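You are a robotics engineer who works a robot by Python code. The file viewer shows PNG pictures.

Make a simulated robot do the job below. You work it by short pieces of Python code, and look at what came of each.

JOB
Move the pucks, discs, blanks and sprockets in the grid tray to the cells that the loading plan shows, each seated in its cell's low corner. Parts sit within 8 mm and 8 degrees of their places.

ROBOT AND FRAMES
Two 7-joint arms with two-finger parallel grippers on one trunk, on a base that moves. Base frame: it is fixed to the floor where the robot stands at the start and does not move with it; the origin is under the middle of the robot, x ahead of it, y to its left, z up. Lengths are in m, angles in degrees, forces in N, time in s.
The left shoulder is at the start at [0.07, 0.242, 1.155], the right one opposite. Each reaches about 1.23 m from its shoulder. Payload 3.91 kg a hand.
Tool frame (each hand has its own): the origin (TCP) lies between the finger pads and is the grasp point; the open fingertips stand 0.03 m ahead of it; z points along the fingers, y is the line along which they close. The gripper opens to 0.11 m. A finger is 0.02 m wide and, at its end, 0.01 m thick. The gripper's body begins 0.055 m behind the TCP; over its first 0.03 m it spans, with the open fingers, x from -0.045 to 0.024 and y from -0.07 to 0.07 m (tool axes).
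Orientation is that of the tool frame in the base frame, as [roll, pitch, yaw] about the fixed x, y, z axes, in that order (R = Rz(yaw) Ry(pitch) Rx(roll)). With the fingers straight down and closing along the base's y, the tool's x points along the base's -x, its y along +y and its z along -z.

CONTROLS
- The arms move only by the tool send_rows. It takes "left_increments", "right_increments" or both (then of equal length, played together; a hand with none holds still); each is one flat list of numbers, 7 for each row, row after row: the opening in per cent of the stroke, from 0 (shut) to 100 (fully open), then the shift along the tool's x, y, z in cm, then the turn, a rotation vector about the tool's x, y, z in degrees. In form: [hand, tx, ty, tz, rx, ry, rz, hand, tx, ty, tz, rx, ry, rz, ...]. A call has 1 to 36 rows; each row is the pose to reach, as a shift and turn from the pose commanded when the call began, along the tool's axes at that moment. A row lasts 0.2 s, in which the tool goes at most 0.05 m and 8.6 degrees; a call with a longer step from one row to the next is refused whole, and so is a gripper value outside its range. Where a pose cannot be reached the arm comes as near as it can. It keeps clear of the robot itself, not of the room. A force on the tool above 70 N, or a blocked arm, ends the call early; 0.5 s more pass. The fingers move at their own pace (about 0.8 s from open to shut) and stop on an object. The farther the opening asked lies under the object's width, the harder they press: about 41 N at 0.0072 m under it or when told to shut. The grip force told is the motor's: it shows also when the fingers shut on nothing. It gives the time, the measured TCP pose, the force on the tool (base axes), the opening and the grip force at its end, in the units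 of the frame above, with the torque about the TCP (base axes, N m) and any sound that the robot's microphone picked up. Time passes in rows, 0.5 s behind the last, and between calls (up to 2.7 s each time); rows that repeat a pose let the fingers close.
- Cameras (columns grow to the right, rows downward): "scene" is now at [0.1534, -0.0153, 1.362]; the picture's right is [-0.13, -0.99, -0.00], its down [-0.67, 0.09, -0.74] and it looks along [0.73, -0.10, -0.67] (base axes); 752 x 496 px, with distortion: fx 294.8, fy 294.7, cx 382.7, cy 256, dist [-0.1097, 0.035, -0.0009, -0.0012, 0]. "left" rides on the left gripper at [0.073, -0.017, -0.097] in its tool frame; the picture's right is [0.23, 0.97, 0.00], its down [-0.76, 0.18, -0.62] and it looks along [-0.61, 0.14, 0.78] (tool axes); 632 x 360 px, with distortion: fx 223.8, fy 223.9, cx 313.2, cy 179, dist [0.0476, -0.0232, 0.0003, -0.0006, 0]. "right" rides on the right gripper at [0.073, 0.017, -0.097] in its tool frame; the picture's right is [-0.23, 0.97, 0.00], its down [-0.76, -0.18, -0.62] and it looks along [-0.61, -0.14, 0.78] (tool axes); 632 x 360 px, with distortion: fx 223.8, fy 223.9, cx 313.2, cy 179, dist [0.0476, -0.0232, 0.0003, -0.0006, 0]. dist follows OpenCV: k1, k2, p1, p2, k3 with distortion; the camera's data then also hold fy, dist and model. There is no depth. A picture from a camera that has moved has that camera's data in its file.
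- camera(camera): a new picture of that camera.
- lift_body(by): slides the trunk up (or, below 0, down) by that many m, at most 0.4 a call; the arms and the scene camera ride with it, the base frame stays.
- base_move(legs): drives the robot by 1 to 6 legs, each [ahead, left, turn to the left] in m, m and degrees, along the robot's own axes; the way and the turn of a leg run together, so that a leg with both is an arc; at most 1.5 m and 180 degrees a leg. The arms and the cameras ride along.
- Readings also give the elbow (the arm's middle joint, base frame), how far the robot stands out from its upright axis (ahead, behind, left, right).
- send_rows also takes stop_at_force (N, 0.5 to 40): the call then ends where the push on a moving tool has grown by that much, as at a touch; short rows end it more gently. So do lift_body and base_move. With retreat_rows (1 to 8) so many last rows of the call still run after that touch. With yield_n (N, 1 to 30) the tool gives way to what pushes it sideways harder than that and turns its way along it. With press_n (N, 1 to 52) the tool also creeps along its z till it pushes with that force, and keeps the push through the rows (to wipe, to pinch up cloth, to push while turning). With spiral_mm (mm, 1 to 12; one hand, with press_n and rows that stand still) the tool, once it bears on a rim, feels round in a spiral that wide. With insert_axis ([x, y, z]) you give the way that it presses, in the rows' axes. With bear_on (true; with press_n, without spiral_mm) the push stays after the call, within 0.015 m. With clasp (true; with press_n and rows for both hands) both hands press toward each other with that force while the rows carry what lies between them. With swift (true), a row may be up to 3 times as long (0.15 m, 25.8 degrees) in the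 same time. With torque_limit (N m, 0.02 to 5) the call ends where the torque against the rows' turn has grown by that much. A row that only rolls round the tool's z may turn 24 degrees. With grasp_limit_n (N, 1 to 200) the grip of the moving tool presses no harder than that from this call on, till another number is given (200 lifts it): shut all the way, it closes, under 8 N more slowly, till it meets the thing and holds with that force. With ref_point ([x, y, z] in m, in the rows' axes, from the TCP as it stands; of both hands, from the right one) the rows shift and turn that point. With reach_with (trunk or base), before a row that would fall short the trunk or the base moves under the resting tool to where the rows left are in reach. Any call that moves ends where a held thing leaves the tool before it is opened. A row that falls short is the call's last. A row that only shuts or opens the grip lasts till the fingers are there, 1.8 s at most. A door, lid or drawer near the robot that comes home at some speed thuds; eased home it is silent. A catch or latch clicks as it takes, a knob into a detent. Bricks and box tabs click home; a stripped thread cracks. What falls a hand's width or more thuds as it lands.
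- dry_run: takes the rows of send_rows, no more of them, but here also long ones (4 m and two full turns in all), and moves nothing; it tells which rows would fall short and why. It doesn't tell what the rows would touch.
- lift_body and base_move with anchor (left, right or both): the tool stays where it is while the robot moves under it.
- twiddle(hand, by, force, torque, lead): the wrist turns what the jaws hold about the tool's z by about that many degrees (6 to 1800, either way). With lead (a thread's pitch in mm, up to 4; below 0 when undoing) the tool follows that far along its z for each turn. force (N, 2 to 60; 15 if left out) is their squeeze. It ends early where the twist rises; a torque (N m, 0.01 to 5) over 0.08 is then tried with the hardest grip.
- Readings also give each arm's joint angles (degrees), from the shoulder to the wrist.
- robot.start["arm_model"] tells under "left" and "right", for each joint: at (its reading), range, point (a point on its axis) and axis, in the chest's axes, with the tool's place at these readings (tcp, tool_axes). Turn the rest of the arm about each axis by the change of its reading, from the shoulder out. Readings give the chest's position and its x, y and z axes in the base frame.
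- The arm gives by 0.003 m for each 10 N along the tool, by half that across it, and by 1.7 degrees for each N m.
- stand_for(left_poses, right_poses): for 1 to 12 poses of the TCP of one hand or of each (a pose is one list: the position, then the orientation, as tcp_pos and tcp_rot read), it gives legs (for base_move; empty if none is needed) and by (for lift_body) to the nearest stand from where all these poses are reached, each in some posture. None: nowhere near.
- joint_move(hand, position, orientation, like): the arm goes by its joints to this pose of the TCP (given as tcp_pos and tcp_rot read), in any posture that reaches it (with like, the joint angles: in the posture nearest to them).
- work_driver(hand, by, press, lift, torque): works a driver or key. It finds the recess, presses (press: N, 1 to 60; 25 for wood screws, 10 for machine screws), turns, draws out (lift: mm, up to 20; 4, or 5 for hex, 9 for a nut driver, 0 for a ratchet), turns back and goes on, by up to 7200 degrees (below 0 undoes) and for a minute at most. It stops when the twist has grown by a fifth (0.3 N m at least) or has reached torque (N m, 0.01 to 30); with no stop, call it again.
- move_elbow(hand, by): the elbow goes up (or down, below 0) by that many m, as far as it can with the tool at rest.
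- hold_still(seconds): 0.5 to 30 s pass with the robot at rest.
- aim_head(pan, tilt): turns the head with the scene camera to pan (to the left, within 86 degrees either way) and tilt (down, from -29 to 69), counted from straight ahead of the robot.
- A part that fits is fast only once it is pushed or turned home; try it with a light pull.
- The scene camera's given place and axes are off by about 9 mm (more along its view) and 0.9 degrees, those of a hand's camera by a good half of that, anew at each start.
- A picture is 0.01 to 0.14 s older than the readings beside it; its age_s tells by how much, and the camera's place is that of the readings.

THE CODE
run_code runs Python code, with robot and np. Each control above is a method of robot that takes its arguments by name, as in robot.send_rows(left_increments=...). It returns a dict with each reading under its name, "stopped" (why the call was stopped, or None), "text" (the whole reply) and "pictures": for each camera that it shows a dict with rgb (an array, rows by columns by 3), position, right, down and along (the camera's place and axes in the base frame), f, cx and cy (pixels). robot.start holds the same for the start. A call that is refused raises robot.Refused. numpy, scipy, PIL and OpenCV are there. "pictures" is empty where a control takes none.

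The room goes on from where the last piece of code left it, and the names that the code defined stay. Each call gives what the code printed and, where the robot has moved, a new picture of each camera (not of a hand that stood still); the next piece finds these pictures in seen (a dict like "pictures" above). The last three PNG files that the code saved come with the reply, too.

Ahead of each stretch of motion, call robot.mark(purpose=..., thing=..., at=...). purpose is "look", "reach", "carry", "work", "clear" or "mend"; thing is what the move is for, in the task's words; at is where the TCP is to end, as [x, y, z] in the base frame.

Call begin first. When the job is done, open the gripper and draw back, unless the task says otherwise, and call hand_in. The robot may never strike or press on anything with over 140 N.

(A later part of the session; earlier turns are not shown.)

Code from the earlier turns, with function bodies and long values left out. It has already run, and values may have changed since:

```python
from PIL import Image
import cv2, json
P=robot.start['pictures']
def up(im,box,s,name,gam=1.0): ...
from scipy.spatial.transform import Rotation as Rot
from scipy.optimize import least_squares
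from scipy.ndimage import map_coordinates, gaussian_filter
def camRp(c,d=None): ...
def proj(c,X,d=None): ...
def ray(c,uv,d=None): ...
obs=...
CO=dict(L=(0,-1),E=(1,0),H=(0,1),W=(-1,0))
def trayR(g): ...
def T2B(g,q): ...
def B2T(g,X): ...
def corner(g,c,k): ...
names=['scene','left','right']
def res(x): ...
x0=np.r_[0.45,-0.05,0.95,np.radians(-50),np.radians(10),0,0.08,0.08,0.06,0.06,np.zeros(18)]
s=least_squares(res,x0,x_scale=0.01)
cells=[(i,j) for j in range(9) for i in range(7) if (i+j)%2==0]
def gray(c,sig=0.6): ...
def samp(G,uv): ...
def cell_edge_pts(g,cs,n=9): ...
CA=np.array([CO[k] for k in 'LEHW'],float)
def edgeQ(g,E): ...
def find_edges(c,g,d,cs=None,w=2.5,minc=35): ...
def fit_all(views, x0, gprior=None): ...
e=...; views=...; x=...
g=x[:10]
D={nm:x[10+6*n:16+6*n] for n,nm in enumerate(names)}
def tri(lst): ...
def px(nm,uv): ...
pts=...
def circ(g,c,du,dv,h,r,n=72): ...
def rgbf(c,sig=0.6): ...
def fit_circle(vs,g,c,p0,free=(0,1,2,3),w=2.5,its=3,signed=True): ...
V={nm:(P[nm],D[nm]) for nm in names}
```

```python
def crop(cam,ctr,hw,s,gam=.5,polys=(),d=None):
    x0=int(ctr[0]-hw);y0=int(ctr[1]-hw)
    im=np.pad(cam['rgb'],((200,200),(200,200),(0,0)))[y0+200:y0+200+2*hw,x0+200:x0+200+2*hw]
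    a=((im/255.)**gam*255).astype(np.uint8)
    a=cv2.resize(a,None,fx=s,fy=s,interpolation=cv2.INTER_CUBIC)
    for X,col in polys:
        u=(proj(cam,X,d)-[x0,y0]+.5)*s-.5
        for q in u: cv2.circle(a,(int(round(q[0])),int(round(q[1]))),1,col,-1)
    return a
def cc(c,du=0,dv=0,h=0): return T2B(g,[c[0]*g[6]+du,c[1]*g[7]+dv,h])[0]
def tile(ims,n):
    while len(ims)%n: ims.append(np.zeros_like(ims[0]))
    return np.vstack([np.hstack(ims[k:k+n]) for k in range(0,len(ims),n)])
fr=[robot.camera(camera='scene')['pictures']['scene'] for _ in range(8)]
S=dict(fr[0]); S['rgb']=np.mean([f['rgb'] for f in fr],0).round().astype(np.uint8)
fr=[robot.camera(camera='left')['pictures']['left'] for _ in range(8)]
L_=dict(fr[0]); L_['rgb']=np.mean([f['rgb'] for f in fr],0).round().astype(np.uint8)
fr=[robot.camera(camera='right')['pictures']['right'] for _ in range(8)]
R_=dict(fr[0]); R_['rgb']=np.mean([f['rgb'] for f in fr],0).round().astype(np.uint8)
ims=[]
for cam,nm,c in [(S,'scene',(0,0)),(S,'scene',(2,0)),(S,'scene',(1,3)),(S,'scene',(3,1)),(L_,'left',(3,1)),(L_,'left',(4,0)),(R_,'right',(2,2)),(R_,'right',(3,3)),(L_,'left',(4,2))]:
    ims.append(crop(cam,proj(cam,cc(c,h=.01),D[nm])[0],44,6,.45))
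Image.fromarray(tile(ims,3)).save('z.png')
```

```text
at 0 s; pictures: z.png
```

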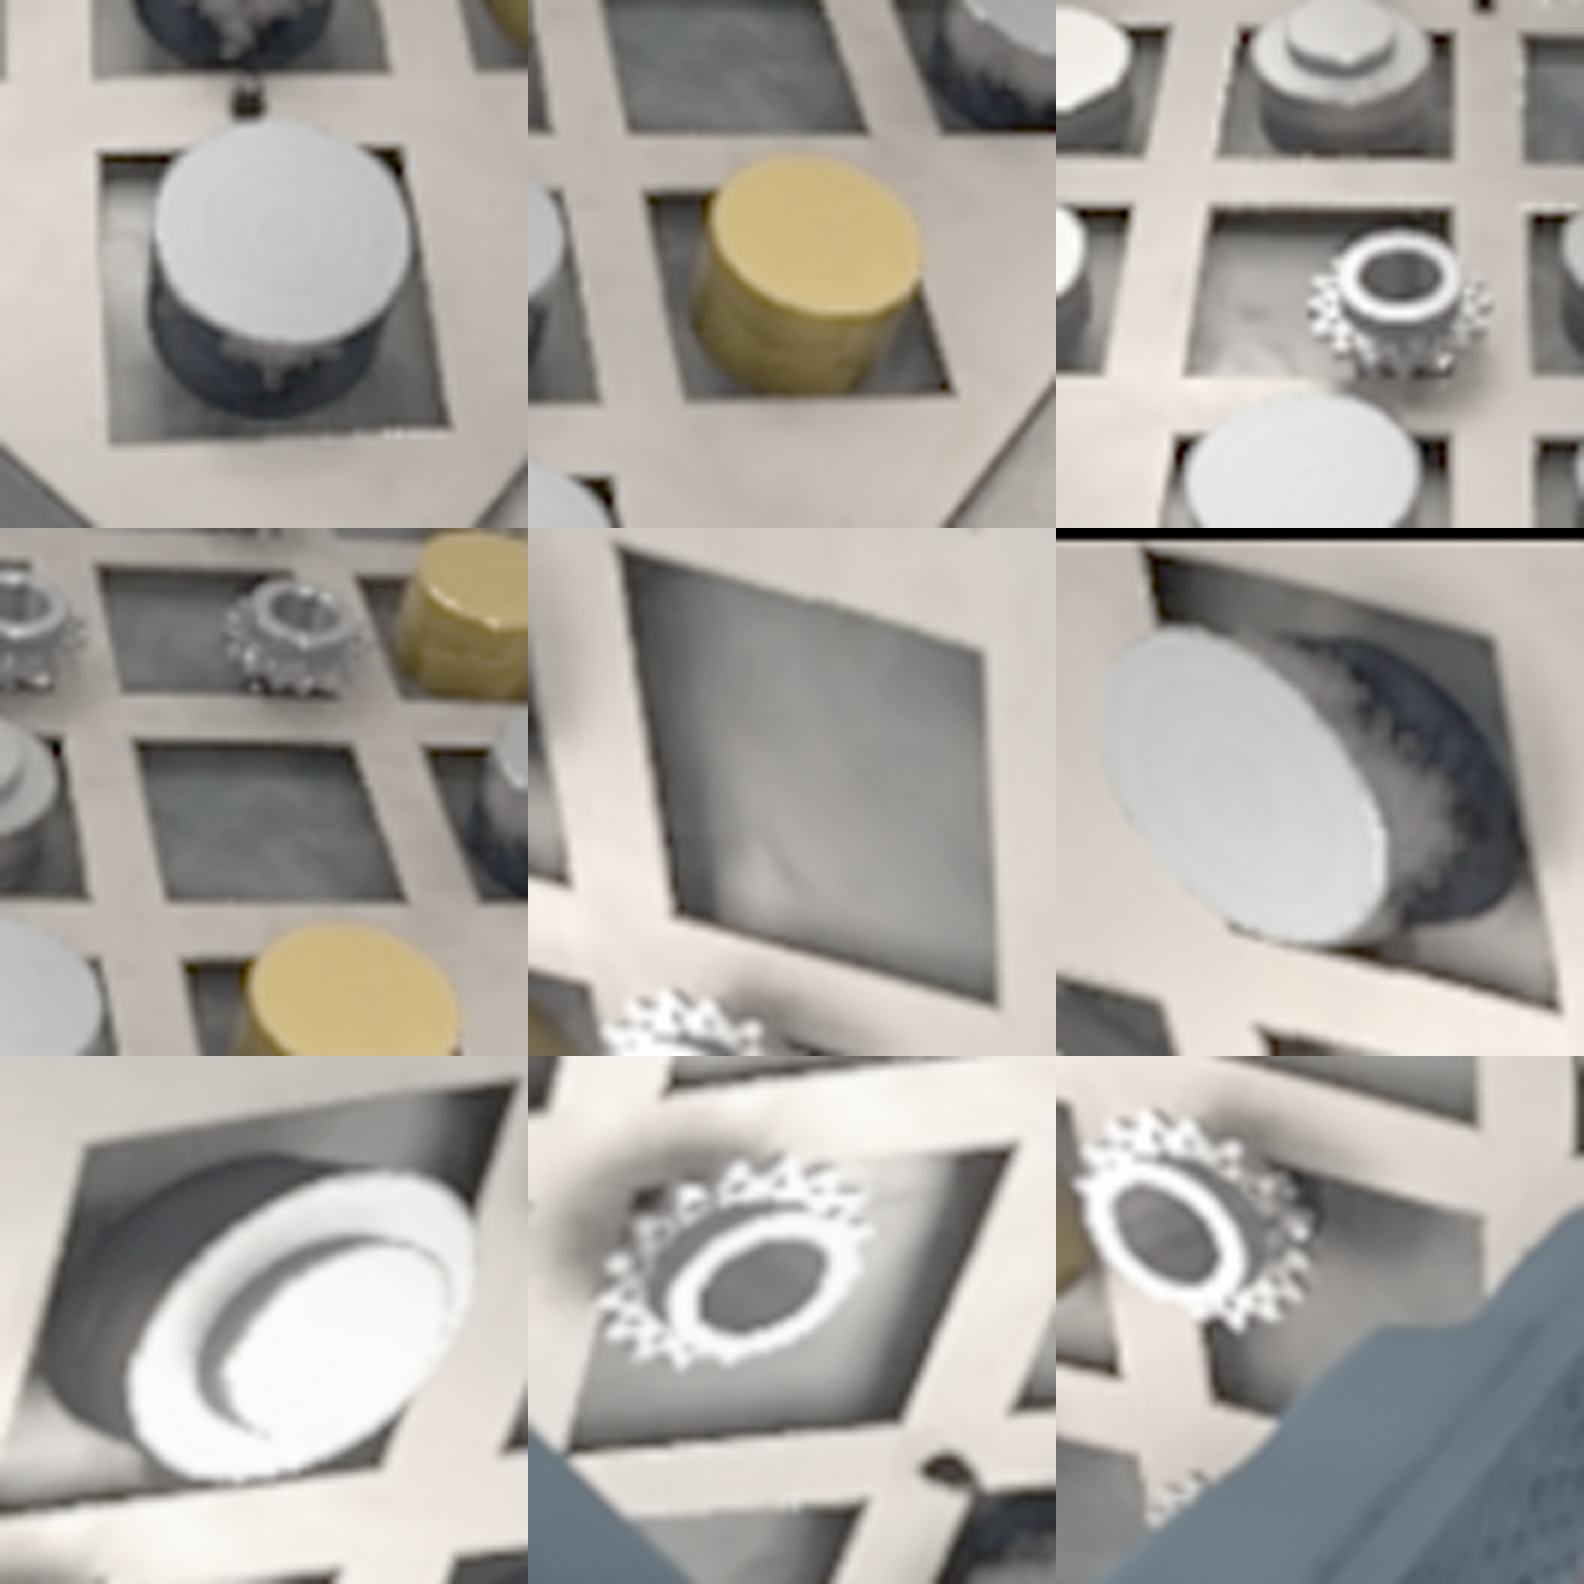

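```python
last=dict(robot.start)
def pose(h,r=None):
    r=r or last
    return np.array(r[h+'_tcp_pos'],float),Rot.from_euler('xyz',r[h+'_tcp_rot'],degrees=True).as_matrix()
cmd={h:pose(h) for h in('left','right')}
def toolR(yaw=0):
    # yaw 0: closes along u, tool x downhill
    Rt=trayR(g); B=np.array([-Rt[:,1],-Rt[:,0],-Rt[:,2]]).T
    return Rot.from_rotvec(Rt[:,2]*np.radians(yaw)).as_matrix()@B
print(np.linalg.det(toolR()),Rot.from_matrix(toolR()).as_euler('xyz',degrees=True))
def mkrows(h,wps):
    p0,R0=cmd[h]; out=[]
    for o,p,R in wps:
        out+=[float(o)]+list((R0.T@(p-p0))*100)+list(np.degrees(Rot.from_matrix(R0.T@R).as_rotvec()))
    return [round(float(v),4) for v in out]
for h in('right','left'):
    r=robot.dry_run(**{h+'_increments':mkrows(h,[(90,cc((4,4),h=.12),toolR()),(90,cc((4,4),h=.03),toolR())])})
    print(h,{k:v for k,v in r.items() if k!='pictures'})
```

```text
1.0000000000000004 [-179.769     7.4093 -136.5183]
right {'stopped': None, 'text': 'right hand would fall short: row 1, 2 (row 1: joint 1, 2 at its end (1 is at the shoulder); short by 0.114 m and 9.0 degrees; another posture of the arm reaches the last pose; with reach_with the robot looks for a place from which the rows are in reach)', 'right hand would fall short': 'row 1, 2 (row 1: joint 1, 2 at its end (1 is at the shoulder); short by 0.114 m and 9.0 degrees; another posture of the arm reaches the last pose; with reach_with the robot looks for a place from which the rows are in reach)'}
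left {'stopped': None, 'text': 'every row is in reach', 'every row is in reach': ''}
at 0 s; pictures: scene
```

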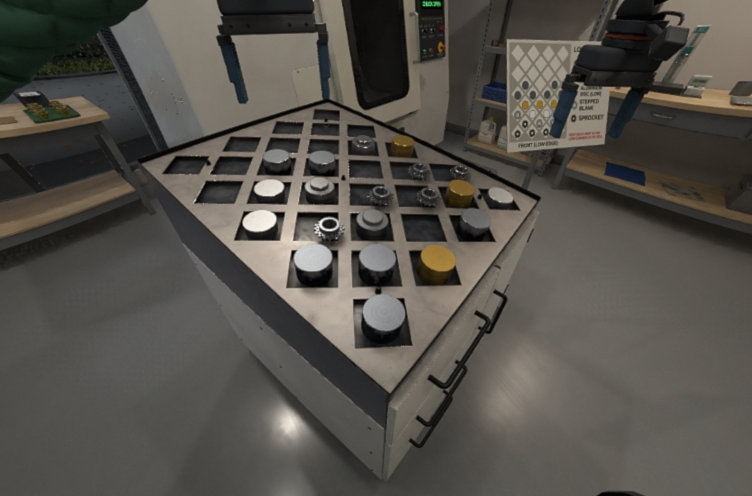

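```python
src={(0,0):'steel',(0,2):'steel',(1,1):'steel',(4,0):'steel',(2,6):'steel',(3,5):'steel',(2,0):'brass',(5,1):'brass',(6,4):'brass',
(0,4):'alu',(1,5):'alu',(6,0):'alu',(2,2):'step',(2,4):'step',(5,5):'step',(1,3):'spr',(3,3):'spr',(4,2):'spr',(5,3):'spr',(6,2):'spr'}
tgt={(0,0):'spr',(2,0):'spr',(4,0):'spr',(6,0):'spr',(1,1):'spr',(3,1):'step',(5,1):'step',(0,2):'step',(2,2):'alu',(4,2):'alu',(6,2):'alu',
(1,3):'brass',(3,3):'brass',(5,3):'brass',(0,4):'steel',(2,4):'steel',(4,4):'steel',(6,4):'steel',(1,5):'steel',(5,5):'steel'}
need=sorted(set(src)|set(tgt),key=lambda c:(c[1],c[0]))
import time
t0=time.time()
for h in('left','right'):
  for yaw in (0,-90):
    print(h,yaw)
    for c in need:
        r=robot.dry_run(**{h+'_increments':mkrows(h,[(90,cc(c,h=.12),toolR(yaw)),(90,cc(c,h=.03),toolR(yaw))])})
        if 'every' not in r['text']: print('  ',c,r['text'][28:190])
print(time.time()-t0)
```

```text
left 0
   (6, 0) row 1, 2 (row 1: joint 2 at its end (1 is at the shoulder); short by 0.038 m and 3.0 degrees; no clear posture reaches the last pose from here; it does with the b
   (6, 2) row 1, 2 (row 1: joint 2 at its end (1 is at the shoulder); short by 0.023 m and 2.0 degrees; no clear posture reaches the last pose from here; it does with the b
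   (6, 4) row 1, 2 (row 1: the arm is stretched; short by 0.075 m and 6.0 degrees; no clear posture reaches the last pose from here; it does with the base 0.2 m ahead and 0
   (5, 5) row 1, 2 (row 1: the arm is stretched; short by 0.025 m and 2.0 degrees; no clear posture reaches the last pose from here; it does with the base 0.2 m ahead and 0
left -90
   (6, 0) row 1, 2 (row 1: joint 2 at its end (1 is at the shoulder); short by 0.04 m and 3.0 degrees; no clear posture reaches the last pose from here; it does with the ba
   (6, 2) row 1, 2 (row 1: joint 7 at its end (1 is at the shoulder); short by 0.046 m and 4.0 degrees; no clear posture reaches the last pose from here; it does with the b
   (5, 3) row 1, 2 (row 1: joint 7 at its end (1 is at the shoulder); short by 0.013 m and 2.0 degrees; another posture of the arm reaches the last pose; with reach_with th
   (4, 4) row 1, 2 (row 1: joint 7 at its end (1 is at the shoulder); short by 0.013 m and 2.0 degrees; another posture of the arm reaches the last pose; with reach_with th
   (6, 4) row 1, 2 (row 1: joint 7 at its end (1 is at the shoulder); short by 0.123 m and 10.0 degrees; no clear posture reaches the last pose from here; it does with the 
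   (3, 5) row 1, 2 (row 1: joint 7 at its end (1 is at the shoulder); short by 0.03 m and 4.0 degrees; another posture of the arm reaches the last pose; with reach_with the
   (5, 5) row 1, 2 (row 1: joint 7 at its end (1 is at the shoulder); short by 0.108 m and 11.0 degrees; no clear posture reaches the last pose from here; it does with the 
   (2, 6) row 1, 2 (row 1: joint 7 at its end (1 is at the shoulder); short by 0.058 m and 7.0 degrees; another posture of the arm reaches the last pose; with reach_with th
right 0
   (6, 0)  row 1, 2 (row 1: joint 1, 7 at its end (1 is at the shoulder); short by 0.098 m and 15.0 degrees; another posture of the arm reaches the last pose; with reach_wi
   (5, 1)  row 1, 2 (row 1: joint 1, 7 at its end (1 is at the shoulder); short by 0.053 m and 8.0 degrees; another posture of the arm reaches the last pose; with reach_wit
   (0, 2)  row 1, 2 (row 1: joint 1, 2 at its end (1 is at the shoulder); short by 0.072 m and 6.0 degrees; another posture of the arm reaches the last pose; with reach_wit
   (2, 2)  row 2 (row 2: joint 1, 2 at its end (1 is at the shoulder); short by 0.009 m and 0.0 degrees; another posture of the arm reaches the last pose; with reach_with t
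   (6, 2)  row 1, 2 (row 1: joint 1, 7 at its end (1 is at the shoulder); short by 0.125 m and 14.0 degrees; another posture of the arm reaches the last pose; with reach_wi
   (1, 3)  row 1, 2 (row 1: joint 1, 2 at its end (1 is at the shoulder); short by 0.093 m and 8.0 degrees; another posture of the arm reaches the last pose; with reach_wit
   (3, 3)  row 1, 2 (row 1: joint 1, 2 at its end (1 is at the shoulder); short by 0.029 m and 3.0 degrees; another posture of the arm reaches the last pose; with reach_wit
   (5, 3)  row 1, 2 (row 1: joint 1, 7 at its end (1 is at the shoulder); short by 0.088 m and 9.0 degrees; another posture of the arm reaches the last pose; with reach_wit
   (0, 4)  row 1, 2 (row 1: the arm would meet the other arm; short by 0.226 m and 16.0 degrees; another posture of the arm reaches the last pose; with reach_with the robot
   (2, 4)  row 1, 2 (row 1: joint 1, 2 at its end (1 is at the shoulder); short by 0.143 m and 11.0 degrees; another posture of the arm reaches the last pose; with reach_wi
   (4, 4)  row 1, 2 (row 1: joint 1, 2 at its end (1 is at the shoulder); short by 0.114 m and 9.0 degrees; another posture of the arm reaches the last pose; with reach_wit
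   (6, 4)  row 1, 2 (row 1: joint 1, 7 at its end (1 is at the shoulder); short by 0.19 m and 16.0 degrees; another posture of the arm reaches the last pose; with reach_wit
   (1, 5)  row 1, 2 (row 1: joint 1, 2 at its end (1 is at the shoulder); short by 0.261 m and 17.0 degrees; another posture of the arm reaches the last pose; with reach_wi
   (3, 5)  row 1, 2 (row 1: joint 1, 2 at its end (1 is at the shoulder); short by 0.214 m and 16.0 degrees; another posture of the arm reaches the last pose; with reach_wi
   (5, 5)  row 1, 2 (row 1: joint 1, 2 at its end (1 is at the shoulder); short by 0.213 m and 16.0 degrees; another posture of the arm reaches the last pose; with reach_wi
   (2, 6)  row 1, 2 (row 1: joint 1, 2 at its end (1 is at the shoulder); short by 0.321 m and 20.0 degrees; another posture of the arm reaches the last pose; with reach_wi
right -90
   (0, 2)  row 1, 2 (row 1: joint 1, 2 at its end (1 is at the shoulder); short by 0.069 m and 6.0 degrees; another posture of the arm reaches the last pose; with reach_wit
   (2, 2)  row 2 (row 2: joint 1, 2 at its end (1 is at the shoulder); short by 0.009 m and 0.0 degrees; another posture of the arm reaches the last pose; with reach_with t
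   (1, 3)  row 1, 2 (row 1: joint 1, 2 at its end (1 is at the shoulder); short by 0.092 m and 8.0 degrees; another posture of the arm reaches the last pose; with reach_wit
   (3, 3)  row 1, 2 (row 1: joint 1, 2 at its end (1 is at the shoulder); short by 0.029 m and 3.0 degrees; another posture of the arm reaches the last pose; with reach_wit
   (5, 3)  row 1, 2 (row 1: joint 1, 2 at its end (1 is at the shoulder); short by 0.029 m and 3.0 degrees; another posture of the arm reaches the last pose; with reach_wit
   (0, 4)  row 1, 2 (row 1: joint 1, 2 at its end (1 is at the shoulder); short by 0.222 m and 16.0 degrees; another posture of the arm reaches the last pose; with reach_wi
   (2, 4)  row 1, 2 (row 1: joint 1, 2 at its end (1 is at the shoulder); short by 0.141 m and 12.0 degrees; another posture of the arm reaches the last pose; with reach_wi
   (4, 4)  row 1, 2 (row 1: joint 1, 2 at its end (1 is at the shoulder); short by 0.114 m and 11.0 degrees; another posture of the arm reaches the last pose; with reach_wi
   (6, 4)  row 1, 2 (row 1: joint 1, 2 at its end (1 is at the shoulder); short by 0.143 m and 12.0 degrees; another posture of the arm reaches the last pose; with reach_wi
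   (1, 5)  row 1, 2 (row 1: joint 1, 2 at its end (1 is at the shoulder); short by 0.259 m and 18.0 degrees; another posture of the arm reaches the last pose; with reach_wi
   (3, 5)  row 1, 2 (row 1: joint 1, 2 at its end (1 is at the shoulder); short by 0.213 m and 16.0 degrees; another posture of the arm reaches the last pose; with reach_wi
   (5, 5)  row 1, 2 (row 1: joint 1, 2 at its end (1 is at the shoulder); short by 0.213 m and 16.0 degrees; another posture of the arm reaches the last pose; with reach_wi
   (2, 6)  row 1, 2 (row 1: joint 1, 2 at its end (1 is at the shoulder); short by 0.32 m and 21.0 degrees; another posture of the arm reaches the last pose; with reach_wit
20.729832649230957
at 0 s; pictures: scene
```

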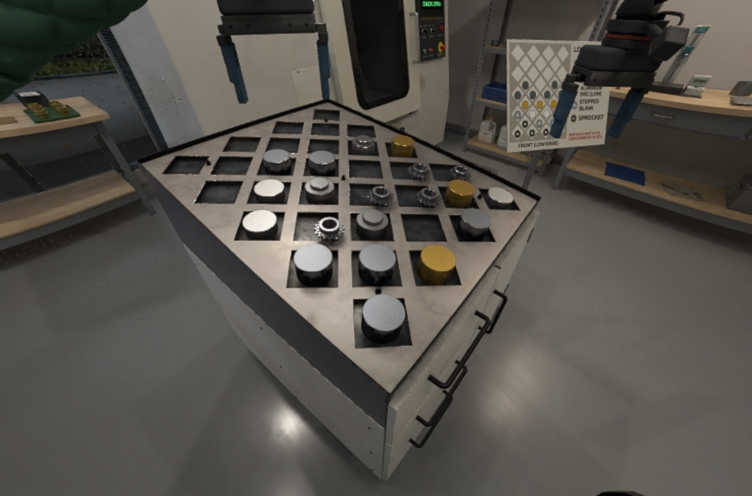

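```python
def pl(p,R): return [round(float(v),4) for v in list(p)+list(Rot.from_matrix(R).as_euler('xyz',degrees=True))]
cs=[(0,0),(6,0),(6,2),(6,4),(5,5),(2,6)]
r=robot.stand_for(left_poses=[pl(cc(c,h=hh),toolR()) for c in cs for hh in(.02,.13)])
print(r['text'])
def onplane(cam,uv,d,h=0):
    p,v=ray(cam,uv,d); n=trayR(g)[:,2]
    t=(h-(p-g[:3])@n)/(v@n); return p+v*t[:,None]
def onz(cam,uv,d,z=0):
    p,v=ray(cam,uv,d); t=(z-p[2])/v[:,2]; return p+v*t[:,None]
X=onplane(S,[(390,394),(538,198),(327,103),(141,163)],D['scene']); print(X,B2T(g,X))
print('foot',onz(S,[(385,480)],D['scene'],0.05))
print('sign foot',onz(R_,[(281,123)],D['right'],0.01))
for uv in [(507,39),(507,152),(605,144),(527,160),(520,185)]:
    p,v=ray(S,[uv],D['scene']); print(uv,v/np.hypot(v[0,0],v[0,1]))
up(S['rgb'],(400,20,700,460),3,'s.png',0.6)
up(R_['rgb'],(0,0,400,360),4,'r.png',0.7)
```

```text
legs: [[0.375, -0.675, 0.0]]
by: -0.2
[[ 0.3326 -0.0507  0.893 ]
 [ 0.8499 -0.5918  0.8964]
 [ 1.4818  0.0451  1.0129]
 [ 0.9943  0.5722  1.0112]] [[-0.0913 -0.094   0.    ]
 [ 0.6573 -0.0906 -0.    ]
 [ 0.6299  0.8137  0.    ]
 [-0.0881  0.8224  0.    ]]
foot [[ 0.3373 -0.0576  0.05  ]]
sign foot [[ 1.0617 -0.7282  0.01  ]]
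(507, 39) [[ 0.8896 -0.4568 -0.0728]]
(507, 152) [[ 0.8511 -0.5251 -0.3802]]
(605, 144) [[ 0.69   -0.7238 -0.2883]]
(527, 160) [[ 0.8136 -0.5814 -0.3918]]
(520, 185) [[ 0.8111 -0.5849 -0.4819]]
at 0 s; pictures: scene, s.png, r.png
```

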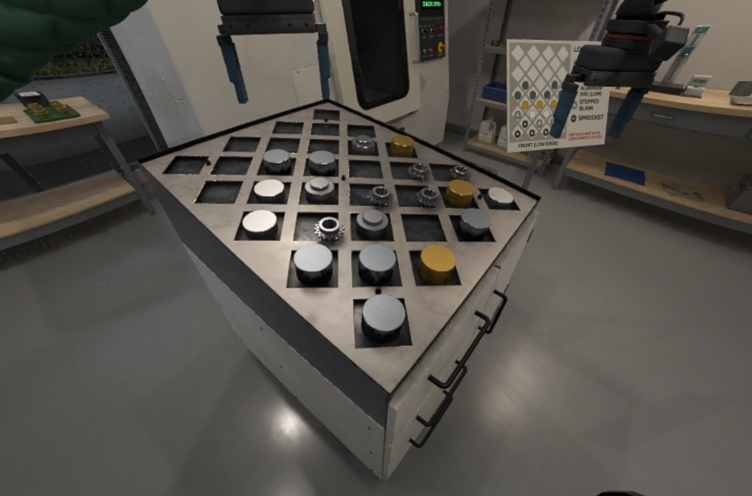

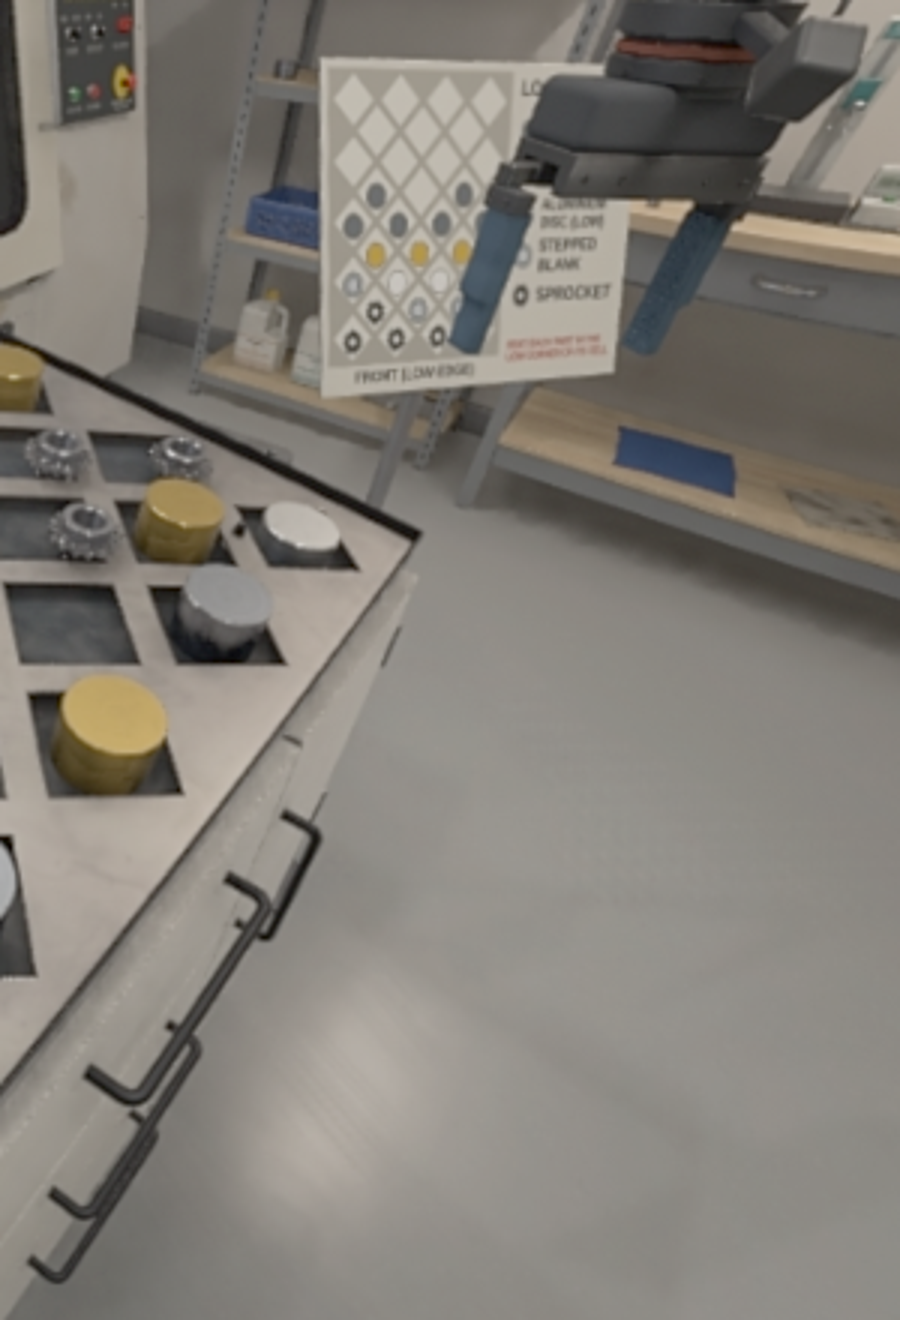

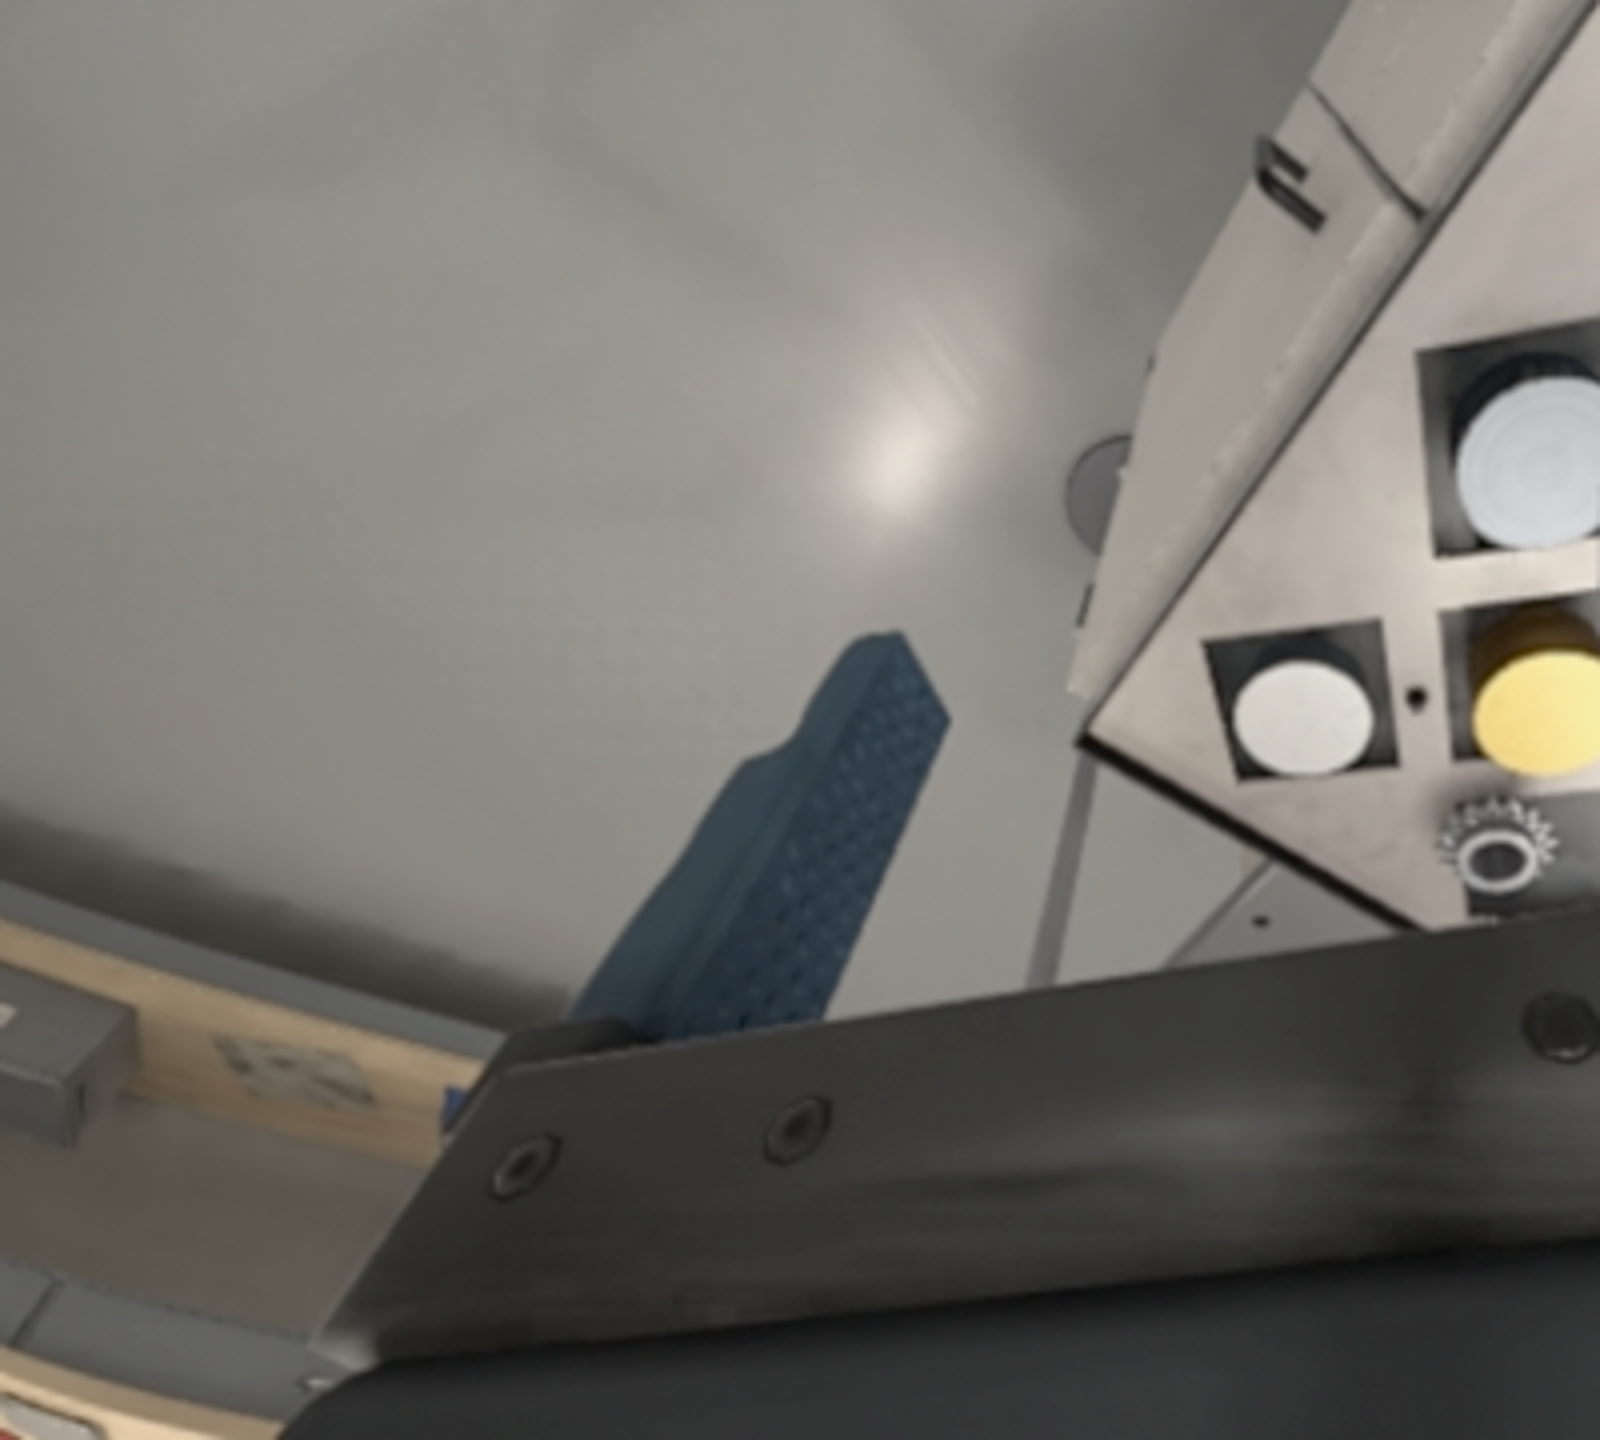

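```python
def virt(st,p,R):
    Rz=Rot.from_euler('z',st[2],degrees=True).as_matrix()
    return Rz.T@(p-[st[0],st[1],st[3]]),Rz.T@R
ext=[(0,0),(2,0),(6,0),(6,2),(6,4),(5,5),(2,6),(0,4),(0,2)]
for st in [(0.15,-0.55,0,0),(0.15,-0.55,15,0),(0.2,-0.6,10,0),(0.1,-0.5,0,0),(0.1,-0.5,0,0.1),(0.15,-0.55,10,0.1),(0.2,-0.65,20,0),(0.25,-0.65,15,0),(0.25,-0.65,15,0.1)]:
    bad=[]
    for c in ext:
        w=[(90,)+virt(st,cc(c,dv=dv,h=hh),toolR()) for dv,hh in((0,.12),(-.043,.03),(-.043,.12))]
        r=robot.dry_run(left_increments=mkrows('left',w))
        if 'every' not in r['text']: bad.append((c,r['text'][28:120]))
    print(st,len(bad))
    for b in bad: print('    ',b)
```

```text
(0.15, -0.55, 0, 0) 2
     ((0, 0), 'row 1, 2, 3 (row 1: joint 4 at its end (1 is at the shoulder); short by 0.239 m and 18.0 deg')
     ((2, 0), 'row 1, 2, 3 (row 1: joint 4 at its end (1 is at the shoulder); short by 0.077 m and 8.0 degr')
(0.15, -0.55, 15, 0) 2
     ((0, 0), 'row 1, 2, 3 (row 1: joint 4 at its end (1 is at the shoulder); short by 0.091 m and 6.0 degr')
     ((2, 0), 'row 2, 3 (row 2: joint 4 at its end (1 is at the shoulder); short by 0.033 m and 0.0 degrees')
(0.2, -0.6, 10, 0) 2
     ((0, 0), 'row 1, 2, 3 (row 1: joint 4 at its end (1 is at the shoulder); short by 0.189 m and 12.0 deg')
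     ((2, 0), 'row 1, 2, 3 (row 1: joint 4 at its end (1 is at the shoulder); short by 0.06 m and 5.0 degre')
(0.1, -0.5, 0, 0) 2
     ((0, 0), 'row 1, 2, 3 (row 1: joint 4 at its end (1 is at the shoulder); short by 0.177 m and 15.0 deg')
     ((2, 0), 'row 2, 3 (row 2: joint 4 at its end (1 is at the shoulder); short by 0.101 m and 0.0 degrees')
(0.1, -0.5, 0, 0.1) 2
     ((0, 0), 'row 1, 2, 3 (row 1: joint 4 at its end (1 is at the shoulder); short by 0.228 m and 18.0 deg')
     ((2, 0), 'row 1, 2, 3 (row 1: joint 4 at its end (1 is at the shoulder); short by 0.008 m and 1.0 degr')
(0.15, -0.55, 10, 0.1) 2
     ((0, 0), 'row 1, 2, 3 (row 1: joint 4 at its end (1 is at the shoulder); short by 0.191 m and 11.0 deg')
     ((2, 0), 'row 2, 3 (row 2: joint 4 at its end (1 is at the shoulder); short by 0.1 m and 0.0 degrees; ')
(0.2, -0.65, 20, 0) 2
     ((0, 0), 'row 2, 3 (row 2: joint 4 at its end (1 is at the shoulder); short by 0.063 m and 0.0 degrees')
     ((2, 0), 'row 2, 3 (row 2: joint 4 at its end (1 is at the shoulder); short by 0.019 m and 0.0 degrees')
(0.25, -0.65, 15, 0) 2
     ((0, 0), 'row 1, 2, 3 (row 1: joint 4 at its end (1 is at the shoulder); short by 0.176 m and 9.0 degr')
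     ((2, 0), 'row 1, 2, 3 (row 1: joint 4 at its end (1 is at the shoulder); short by 0.071 m and 5.0 degr')
(0.25, -0.65, 15, 0.1) 2
     ((0, 0), 'row 1, 2, 3 (row 1: joint 4 at its end (1 is at the shoulder); short by 0.24 m and 11.0 degr')
     ((2, 0), 'row 1, 2, 3 (row 1: joint 4 at its end (1 is at the shoulder); short by 0.11 m and 7.0 degre')
at 0 s; pictures: scene
```

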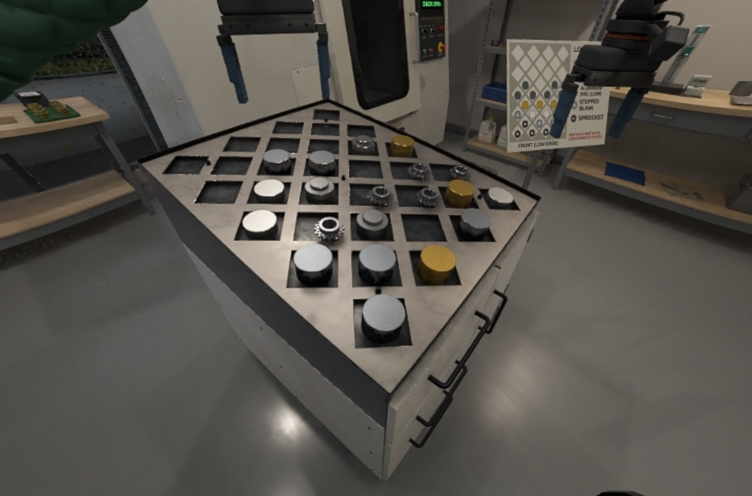

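```python
AM=robot.start['arm_model']
def fk(h,q,r=None,chest=None):
    m=AM[h]; R=np.eye(3); t=np.zeros(3); pts=[]
    for k in range(7):
        a=np.array(m['axis'][k]); a/=np.linalg.norm(a); p=np.array(m['point'][k])
        pts.append(R@p+t)
        Rk=Rot.from_rotvec(a*np.radians(q[k]-m['at'][k])).as_matrix()
        t=t+R@(p-Rk@p); R=R@Rk
    r=r or last
    Cp=np.array(r['chest position']); CR=np.array(r['chest axes']).T
    if chest is not None: Cp,CR=chest
    Rt=np.array(m['tool_axes']).T
    return CR@(R@np.array(m['tcp'])+t)+Cp,CR@R@Rt,np.array(pts)@CR.T+Cp
for h in('left','right'):
    p,R,pts=fk(h,last[h+'_joint angles']); print(p,pose(h)[0],Rot.from_matrix(R).as_euler('xyz',degrees=True),pts[3])
def ik(h,p,R,q0,chest=None,w=0.002):
    rg=np.array(AM[h]['range'])
    def r(q):
        a,b,_=fk(h,q,chest=chest)
        return np.r_[(a-p)*1000,Rot.from_matrix(b.T@R).as_rotvec()*300,(q-q0)*w*10]
    s=least_squares(r,np.clip(q0,rg[:,0]+1,rg[:,1]-1),bounds=(rg[:,0],rg[:,1]))
    return s.x,np.linalg.norm(s.fun[:6])
rng=np.random.default_rng(0)
for c in [(6,4),(5,5),(4,0)]:
    print(c)
    for k in range(10):
        rg=np.array(AM['right']['range']); q0=rng.uniform(rg[:,0],rg[:,1])
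        q,e=ik('right',cc(c,h=.035),toolR(),q0)
        if e<3: print(np.round(q),round(e,1),fk('right',q)[2][3])
for c in [(5,3),(4,4),(2,6),(3,5),(0,0),(4,2),(5,1)]:
    q,e=ik('left',cc(c,h=.035),toolR(),np.array(last['left_joint angles'])); print(c,np.round(q),round(e,1),fk('left',q)[2][3])
```

```text
[0.627  0.0742 1.2743] [0.6379 0.0721 1.2693] [-179.9213    0.3985  179.9799] [0.5254 0.5185 1.2559]
[ 0.5939 -0.4255  1.2208] [ 0.6038 -0.4293  1.2145] [-179.9132    0.5191 -179.9558] [ 0.1694 -0.6915  1.4409]
(6, 4)
[ 106.    9. -147.   37.  -31.   69.  147.] 0.0 [ 0.5954 -0.3023  1.2726]
[ 106.  -11.  147.   37. -138.  -71.  -55.] 0.0 [ 0.5924 -0.1586  1.2717]
[ 95. -18. 102.  37. -95. -84. -61.] 0.0 [ 0.5931 -0.1061  1.1928]
[  74.    2.  -11.   37. -164.  104.  143.] 0.0 [ 0.5998 -0.2547  1.0411]
[  75.    5.  -19.   37.   25. -103.  -34.] 0.0 [ 0.6001 -0.2742  1.0466]
(5, 5)
[ 83. -20.  51.  29. 131.  96. 133.] 0.0 [ 0.5879 -0.0878  1.1149]
[ 82.   1. -44.  29.  47. -96. -24.] 0.0 [ 0.6093 -0.2289  1.1026]
[  78.   -5.  -14.   29.   17. -100.  -31.] 0.0 [ 0.6035 -0.1847  1.0789]
[ 104.   -1. -147.   29.  -29.   72.  152.] 0.0 [ 0.6019 -0.2147  1.2542]
[ 85. -21.  61.  29. 122.  94. 132.] 0.0 [ 0.5863 -0.0798  1.1276]
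(4, 0)
[  80.   62.  -81.  114.  -95.   85. -172.] 0.5 [ 0.3518 -0.7033  1.1124]
[-66. 121.  57. 114.  95. -67.   8.] 0.0 [ 0.36   -0.6874  1.2616]
(5, 3) [ 90.  -7. -89.  43. -98.  91. -87.] 0.0 [0.6023 0.1417 1.1591]
(4, 4) [ 90.   7. -87.  58. -99.  93. -86.] 0.0 [0.6109 0.2751 1.157 ]
(2, 6) [  90.   29.  -84.   70. -100.   94.  -96.] 0.0 [0.5624 0.4691 1.1559]
(3, 5) [ 90.  19. -86.  66. -99.  94. -90.] 0.0 [0.5936 0.3823 1.1554]
(0, 0) [  79.   21.  -84.  133. -100.  105.  -27.] 0.0 [0.5782 0.4041 1.0579]
(4, 2) [  88.    4.  -87.   73. -100.   95.  -68.] 0.0 [0.6116 0.2405 1.1369]
(5, 1) [ 89. -11. -89.  57. -98.  92. -69.] 0.0 [0.594  0.1053 1.1433]
at 0 s; pictures: none, as the robot has not moved
```

```python
q0=np.array(last['right_joint angles'])
for c,hh in [((5,5),.035),((5,5),.16),((6,4),.035),((3,5),.035),((3,1),.035),((4,0),.035),((6,0),.035),((5,3),.2),((4,2),.22)]:
    q,e=ik('right',cc(c,h=hh),toolR(-90),np.array([90,30,-88,70,-98,92,-110.])); print(c,np.round(q),round(e,1),fk('right',q)[2][3])
q1,e=ik('right',cc((5,5),h=.17),toolR(-90),np.array([90,30,-88,70,-98,92,-110.]))
for t in np.linspace(0,1,9):
    p,R,pts=fk('right',q0+(q1-q0)*t); print(round(t,2),p,R[:,2],pts[3])
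# order search: one chain per arm
import itertools
def dist(a,b): return np.hypot(a[0]-b[0],a[1]-b[1])*.0912
Rs={(5,5),(4,0),(6,2),(6,0),(5,3),(6,4),(3,5)}
Ls=set(src)-Rs
best=[]
def rec(hole,rem,pos,cost,seq):
    if not rem: best.append((cost,seq)); return
    if hole not in tgt: return
    for s_ in rem:
        if src[s_]==tgt[hole]: rec(s_,rem-{s_},hole,cost+dist(pos,s_)+dist(s_,hole),seq+[(s_,hole)])
rec((4,4),frozenset(Ls),(0,2),0,[])
best.sort(key=lambda b:b[0]); print(len(best)); 
for b in best[:3]: print(round(b[0],2),b[1])
```

```text
(5, 5) [  90.    6.  -83.   30.  -94.   87. -110.] 0.0 [ 0.6116 -0.2588  1.1612]
(5, 5) [  97.    7.  -82.   30.  -92.   93. -109.] 0.0 [ 0.6067 -0.2684  1.2248]
(6, 4) [  89.   16.  -83.   37.  -93.   87. -113.] 0.0 [ 0.5994 -0.358   1.1513]
(3, 5) [ 89.  12. -83.  61. -95.  88. -84.] 0.0 [ 0.6069 -0.315   1.1476]
(3, 1) [ 85.  51. -85. 114. -95.  85. -70.] 0.0 [ 0.4387 -0.6382  1.1232]
(4, 0) [ 85.  62. -86. 114. -94.  83. -82.] 0.0 [ 0.3522 -0.7043  1.1302]
(6, 0) [  85.   60.  -85.   91.  -91.   83. -103.] 0.0 [ 0.3699 -0.693   1.1294]
(5, 3) [ 96.  33. -81.  72. -89.  96. -94.] 0.0 [ 0.5378 -0.5101  1.2103]
(4, 2) [ 97.  44. -80.  95. -85.  97. -81.] 0.0 [ 0.4824 -0.5893  1.2106]
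0.0 [ 0.5939 -0.4255  1.2208] [ 0.0091 -0.0015 -1.    ] [ 0.1694 -0.6915  1.4409]
0.12 [ 0.6109 -0.5943  1.215 ] [ 0.1521  0.1798 -0.9719] [ 0.1032 -0.755   1.327 ]
0.25 [ 0.6312 -0.7098  1.1345] [ 0.2408  0.3478 -0.9062] [ 0.0981 -0.7822  1.1928]
0.38 [ 0.6903 -0.7371  1.0171] [ 0.2551  0.4972 -0.8293] [ 0.1559 -0.7709  1.0713]
0.5 [ 0.7899 -0.6718  0.918 ] [ 0.1936  0.6052 -0.7722] [ 0.2622 -0.7222  0.9918]
0.62 [ 0.9035 -0.5379  0.8766] [ 0.0828  0.6362 -0.7671] [ 0.39   -0.6401  0.9728]
0.75 [ 1.0002 -0.3749  0.9038] [-0.0166  0.5588 -0.8292] [ 0.5073 -0.5313  1.017 ]
0.88 [ 1.0636 -0.2187  0.9923] [-0.0283  0.3658 -0.9303] [ 0.5854 -0.404   1.1112]
1.0 [ 1.0882 -0.0877  1.1346] [ 0.0964  0.0858 -0.9917] [ 0.606  -0.2675  1.2301]
192
6.82 [((0, 2), (4, 4)), ((2, 2), (0, 2)), ((0, 4), (2, 2)), ((0, 0), (0, 4)), ((1, 3), (0, 0)), ((2, 0), (1, 3)), ((3, 3), (2, 0)), ((5, 1), (3, 3)), ((2, 4), (5, 1)), ((1, 1), (2, 4)), ((4, 2), (1, 1)), ((1, 5), (4, 2)), ((2, 6), (1, 5))]
6.88 [((1, 1), (4, 4)), ((4, 2), (1, 1)), ((0, 4), (4, 2)), ((0, 2), (0, 4)), ((2, 4), (0, 2)), ((0, 0), (2, 4)), ((1, 3), (0, 0)), ((2, 0), (1, 3)), ((3, 3), (2, 0)), ((5, 1), (3, 3)), ((2, 2), (5, 1)), ((1, 5), (2, 2)), ((2, 6), (1, 5))]
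6.9 [((0, 2), (4, 4)), ((2, 2), (0, 2)), ((0, 4), (2, 2)), ((1, 1), (0, 4)), ((1, 3), (1, 1)), ((2, 0), (1, 3)), ((3, 3), (2, 0)), ((5, 1), (3, 3)), ((2, 4), (5, 1)), ((0, 0), (2, 4)), ((4, 2), (0, 0)), ((1, 5), (4, 2)), ((2, 6), (1, 5))]
at 0 s; pictures: none, as the robot has not moved
```

```python
import functools,sys
A=set(need)-{(6,0),(6,2),(6,4),(5,5),(5,3),(5,1)}; B=set(need)-{(0,0),(2,0),(1,1),(0,2)}
@functools.lru_cache(None)
def f(rem,todo,pos,ph):
    if not rem: return (0,())
    b=(1e9,())
    for t in todo:
        if t in rem: continue
        for s_ in rem:
            if src[s_]!=tgt[t]: continue
            for p2 in ([1,2] if ph==1 else [2]):
                Z=A if p2==1 else B
                if s_ in Z and t in Z:
                    c,q=f(rem-{s_},todo-{t},t,p2); c+=dist(pos,s_)+dist(s_,t)
                    if c<b[0]: b=(c,((s_,t,p2),)+q)
                    break
    return b
t0=time.time(); c,seq=f(frozenset(src),frozenset(tgt),(0,2),1); print(c,time.time()-t0)
for m in seq: print(m,src[m[0]])
p,R=pose('left')
tips=np.array([[x_,y_,z_] for y_ in(-.055,.055) for x_ in(-.01,.01) for z_ in (.03,)])
ims=[]
for k in (0,2):
    X=tips[k:k+2]@R.T+p
    ln=np.vstack([np.linspace(X[0],X[1],10),np.linspace(X[0],X[0]-.03*R[:,2],10),np.linspace(X[1],X[1]-.03*R[:,2],10)])
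    ims.append(crop(L_,proj(L_,X,D['left']).mean(0)+[0,10],35,10,.6,[(ln,(255,0,0))],D['left']))
Image.fromarray(tile(ims,2)).save('z.png')
```

```text
9.389634207787312 10.623432636260986
((0, 2), (4, 4), 1) steel
((2, 4), (0, 2), 1) step
((1, 1), (2, 4), 1) steel
((1, 3), (1, 1), 1) spr
((2, 2), (3, 1), 1) step
((2, 0), (1, 3), 1) brass
((0, 4), (2, 2), 1) alu
((4, 2), (2, 0), 1) spr
((0, 0), (0, 4), 1) steel
((1, 5), (4, 2), 1) alu
((3, 3), (0, 0), 1) spr
((6, 4), (3, 3), 2) brass
((4, 0), (6, 4), 2) steel
((6, 2), (4, 0), 2) spr
((6, 0), (6, 2), 2) alu
((5, 3), (6, 0), 2) spr
((5, 1), (5, 3), 2) brass
((5, 5), (5, 1), 2) step
((3, 5), (5, 5), 2) steel
((2, 6), (1, 5), 2) steel
at 0 s; pictures: z.png
```

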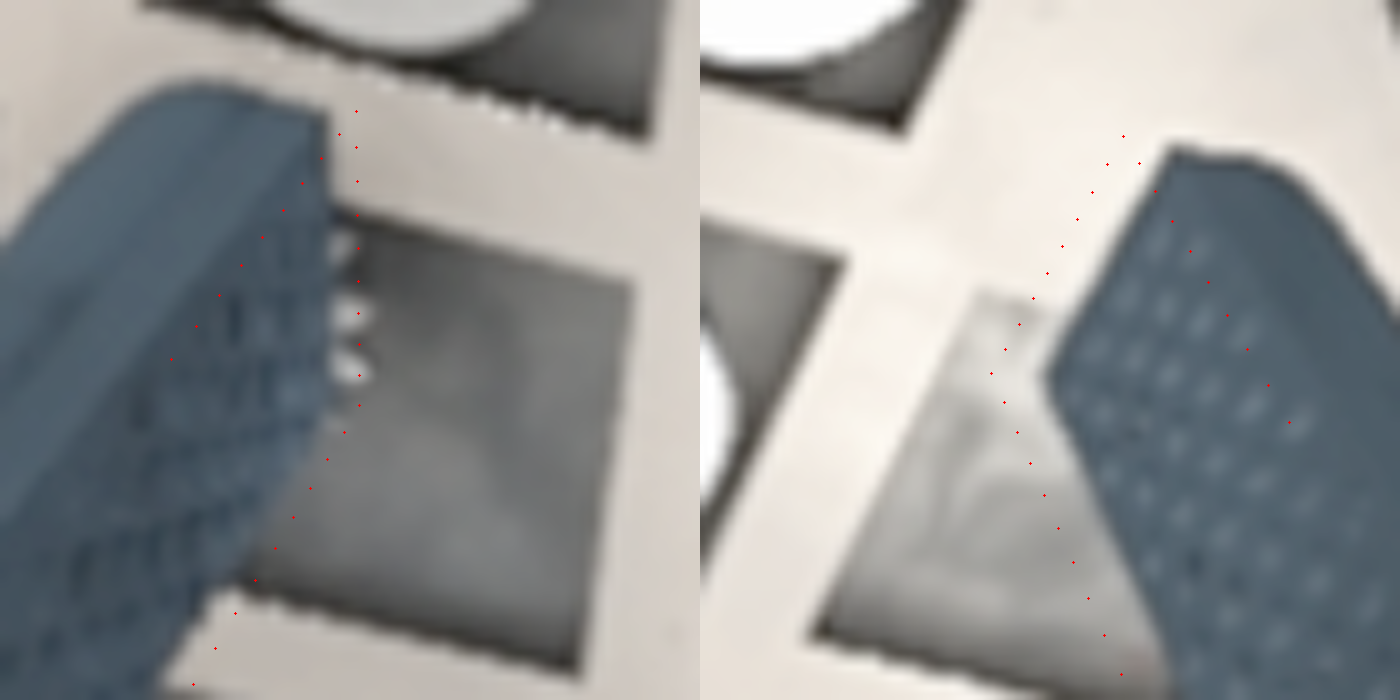

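```python
from scipy.spatial.transform import Slerp
LOG=[]
def tq(X): return B2T(g,X)[0]
def rel(X,c): return (tq(X)-[c[0]*g[6],c[1]*g[7],0])*1000
def report(r,c=None):
    p,R=pose('left',r); pc,Rc=cmd['left']
    print('t',r['time_s'],'stop',r['stopped'],'err(tray mm)',np.round((p-pc)@trayR(g)*1000,1),'rot',np.round(np.degrees(Rot.from_matrix(R@Rc.T).as_rotvec()@trayR(g)),2),
      'F',np.round(np.array(r['left_wrist_force'])@trayR(g),1),'open',r['left_opening'],'grip',r['left_grip_force'],'' if c is None else np.round(rel(p,c),1),
      [ (k,r[k]) for k in r if 'sound' in k or 'heard' in k or 'short' in k])
def send(wps,c=None,**kw):
    global last
    r=robot.send_rows(left_increments=mkrows('left',wps),**kw)
    last=r; LOG.append(r)
    cmd['left']=(np.array(wps[-1][1]),np.array(wps[-1][2]))
    report(r,c); return r
def ease(n): 
    t=np.arange(1,n+1)/n; return .5-.5*np.cos(np.pi*t)
p0,R0=cmd['left']; p1=cc((0,2),h=.105); R1=toolR()
sl=Slerp([0,1],Rot.from_matrix([R0,R1]))
w=[(100+(86-100)*t,p0+(p1-p0)*t,sl(t).as_matrix()) for t in ease(10)]
print(robot.dry_run(left_increments=mkrows('left',w))['text'])
robot.mark(purpose='reach',thing='steel puck',at=list(map(float,cc((0,2),h=.038))))
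r=send(w,(0,2)); print(r['text'])
```

```text
every row is in reach
t 3.2 stop None err(tray mm) [-1.1 -1.   1.9] rot [-0.21  0.15  0.12] F [ 0.4 -0.1  0.8] open 0.0954 grip 0.1 [ -1.1  -1.  106.9] []
time_s: 3.2
left_tcp_pos: [0.5824, 0.0624, 1.0348]
left_tcp_rot: [-179.9, 7.2, -136.4]
left_wrist_force: [0.1, -0.4, 0.8]
left_ft_torque: [-0.03, 0.0, 0.03]
left_opening: 0.0954
left_grip_force: 0.1
left_joint angles: [101.2, 38.2, -92.7, 127.6, -86.2, 92.6, -47.3]
left_elbow: [0.5071, 0.5483, 1.2394]
right_tcp_pos: [0.6037, -0.4292, 1.2144]
right_tcp_rot: [179.9, -0.1, -180.0]
right_wrist_force: [-0.4, -0.6, 0.0]
right_ft_torque: [0.0, 0.05, -0.02]
right_opening: 0.1099
right_grip_force: 0.0
right_joint angles: [-12.9, 122.2, 25.1, 116.6, -58.0, 83.9, -144.3]
right_elbow: [0.171, -0.6913, 1.4423]
left joints allow a turn about the tool's z of: [120.0, -220.0]
trunk travel left (down, up): [-0.6, 0.34]
robot x, y, heading: [0.0037, -0.0004, -0.0]
stands out: [0.662, 0.27, 0.624, 0.795]
chest position: [0.0086, -0.002, 1.1533]
chest axes: [[1.0, 0.0, -0.0077], [0.0, 1.0, 0.002], [0.0077, -0.002, 1.0]]
head pan, tilt: [-7.7, 41.8]
at 3 s; pictures: scene, left
```

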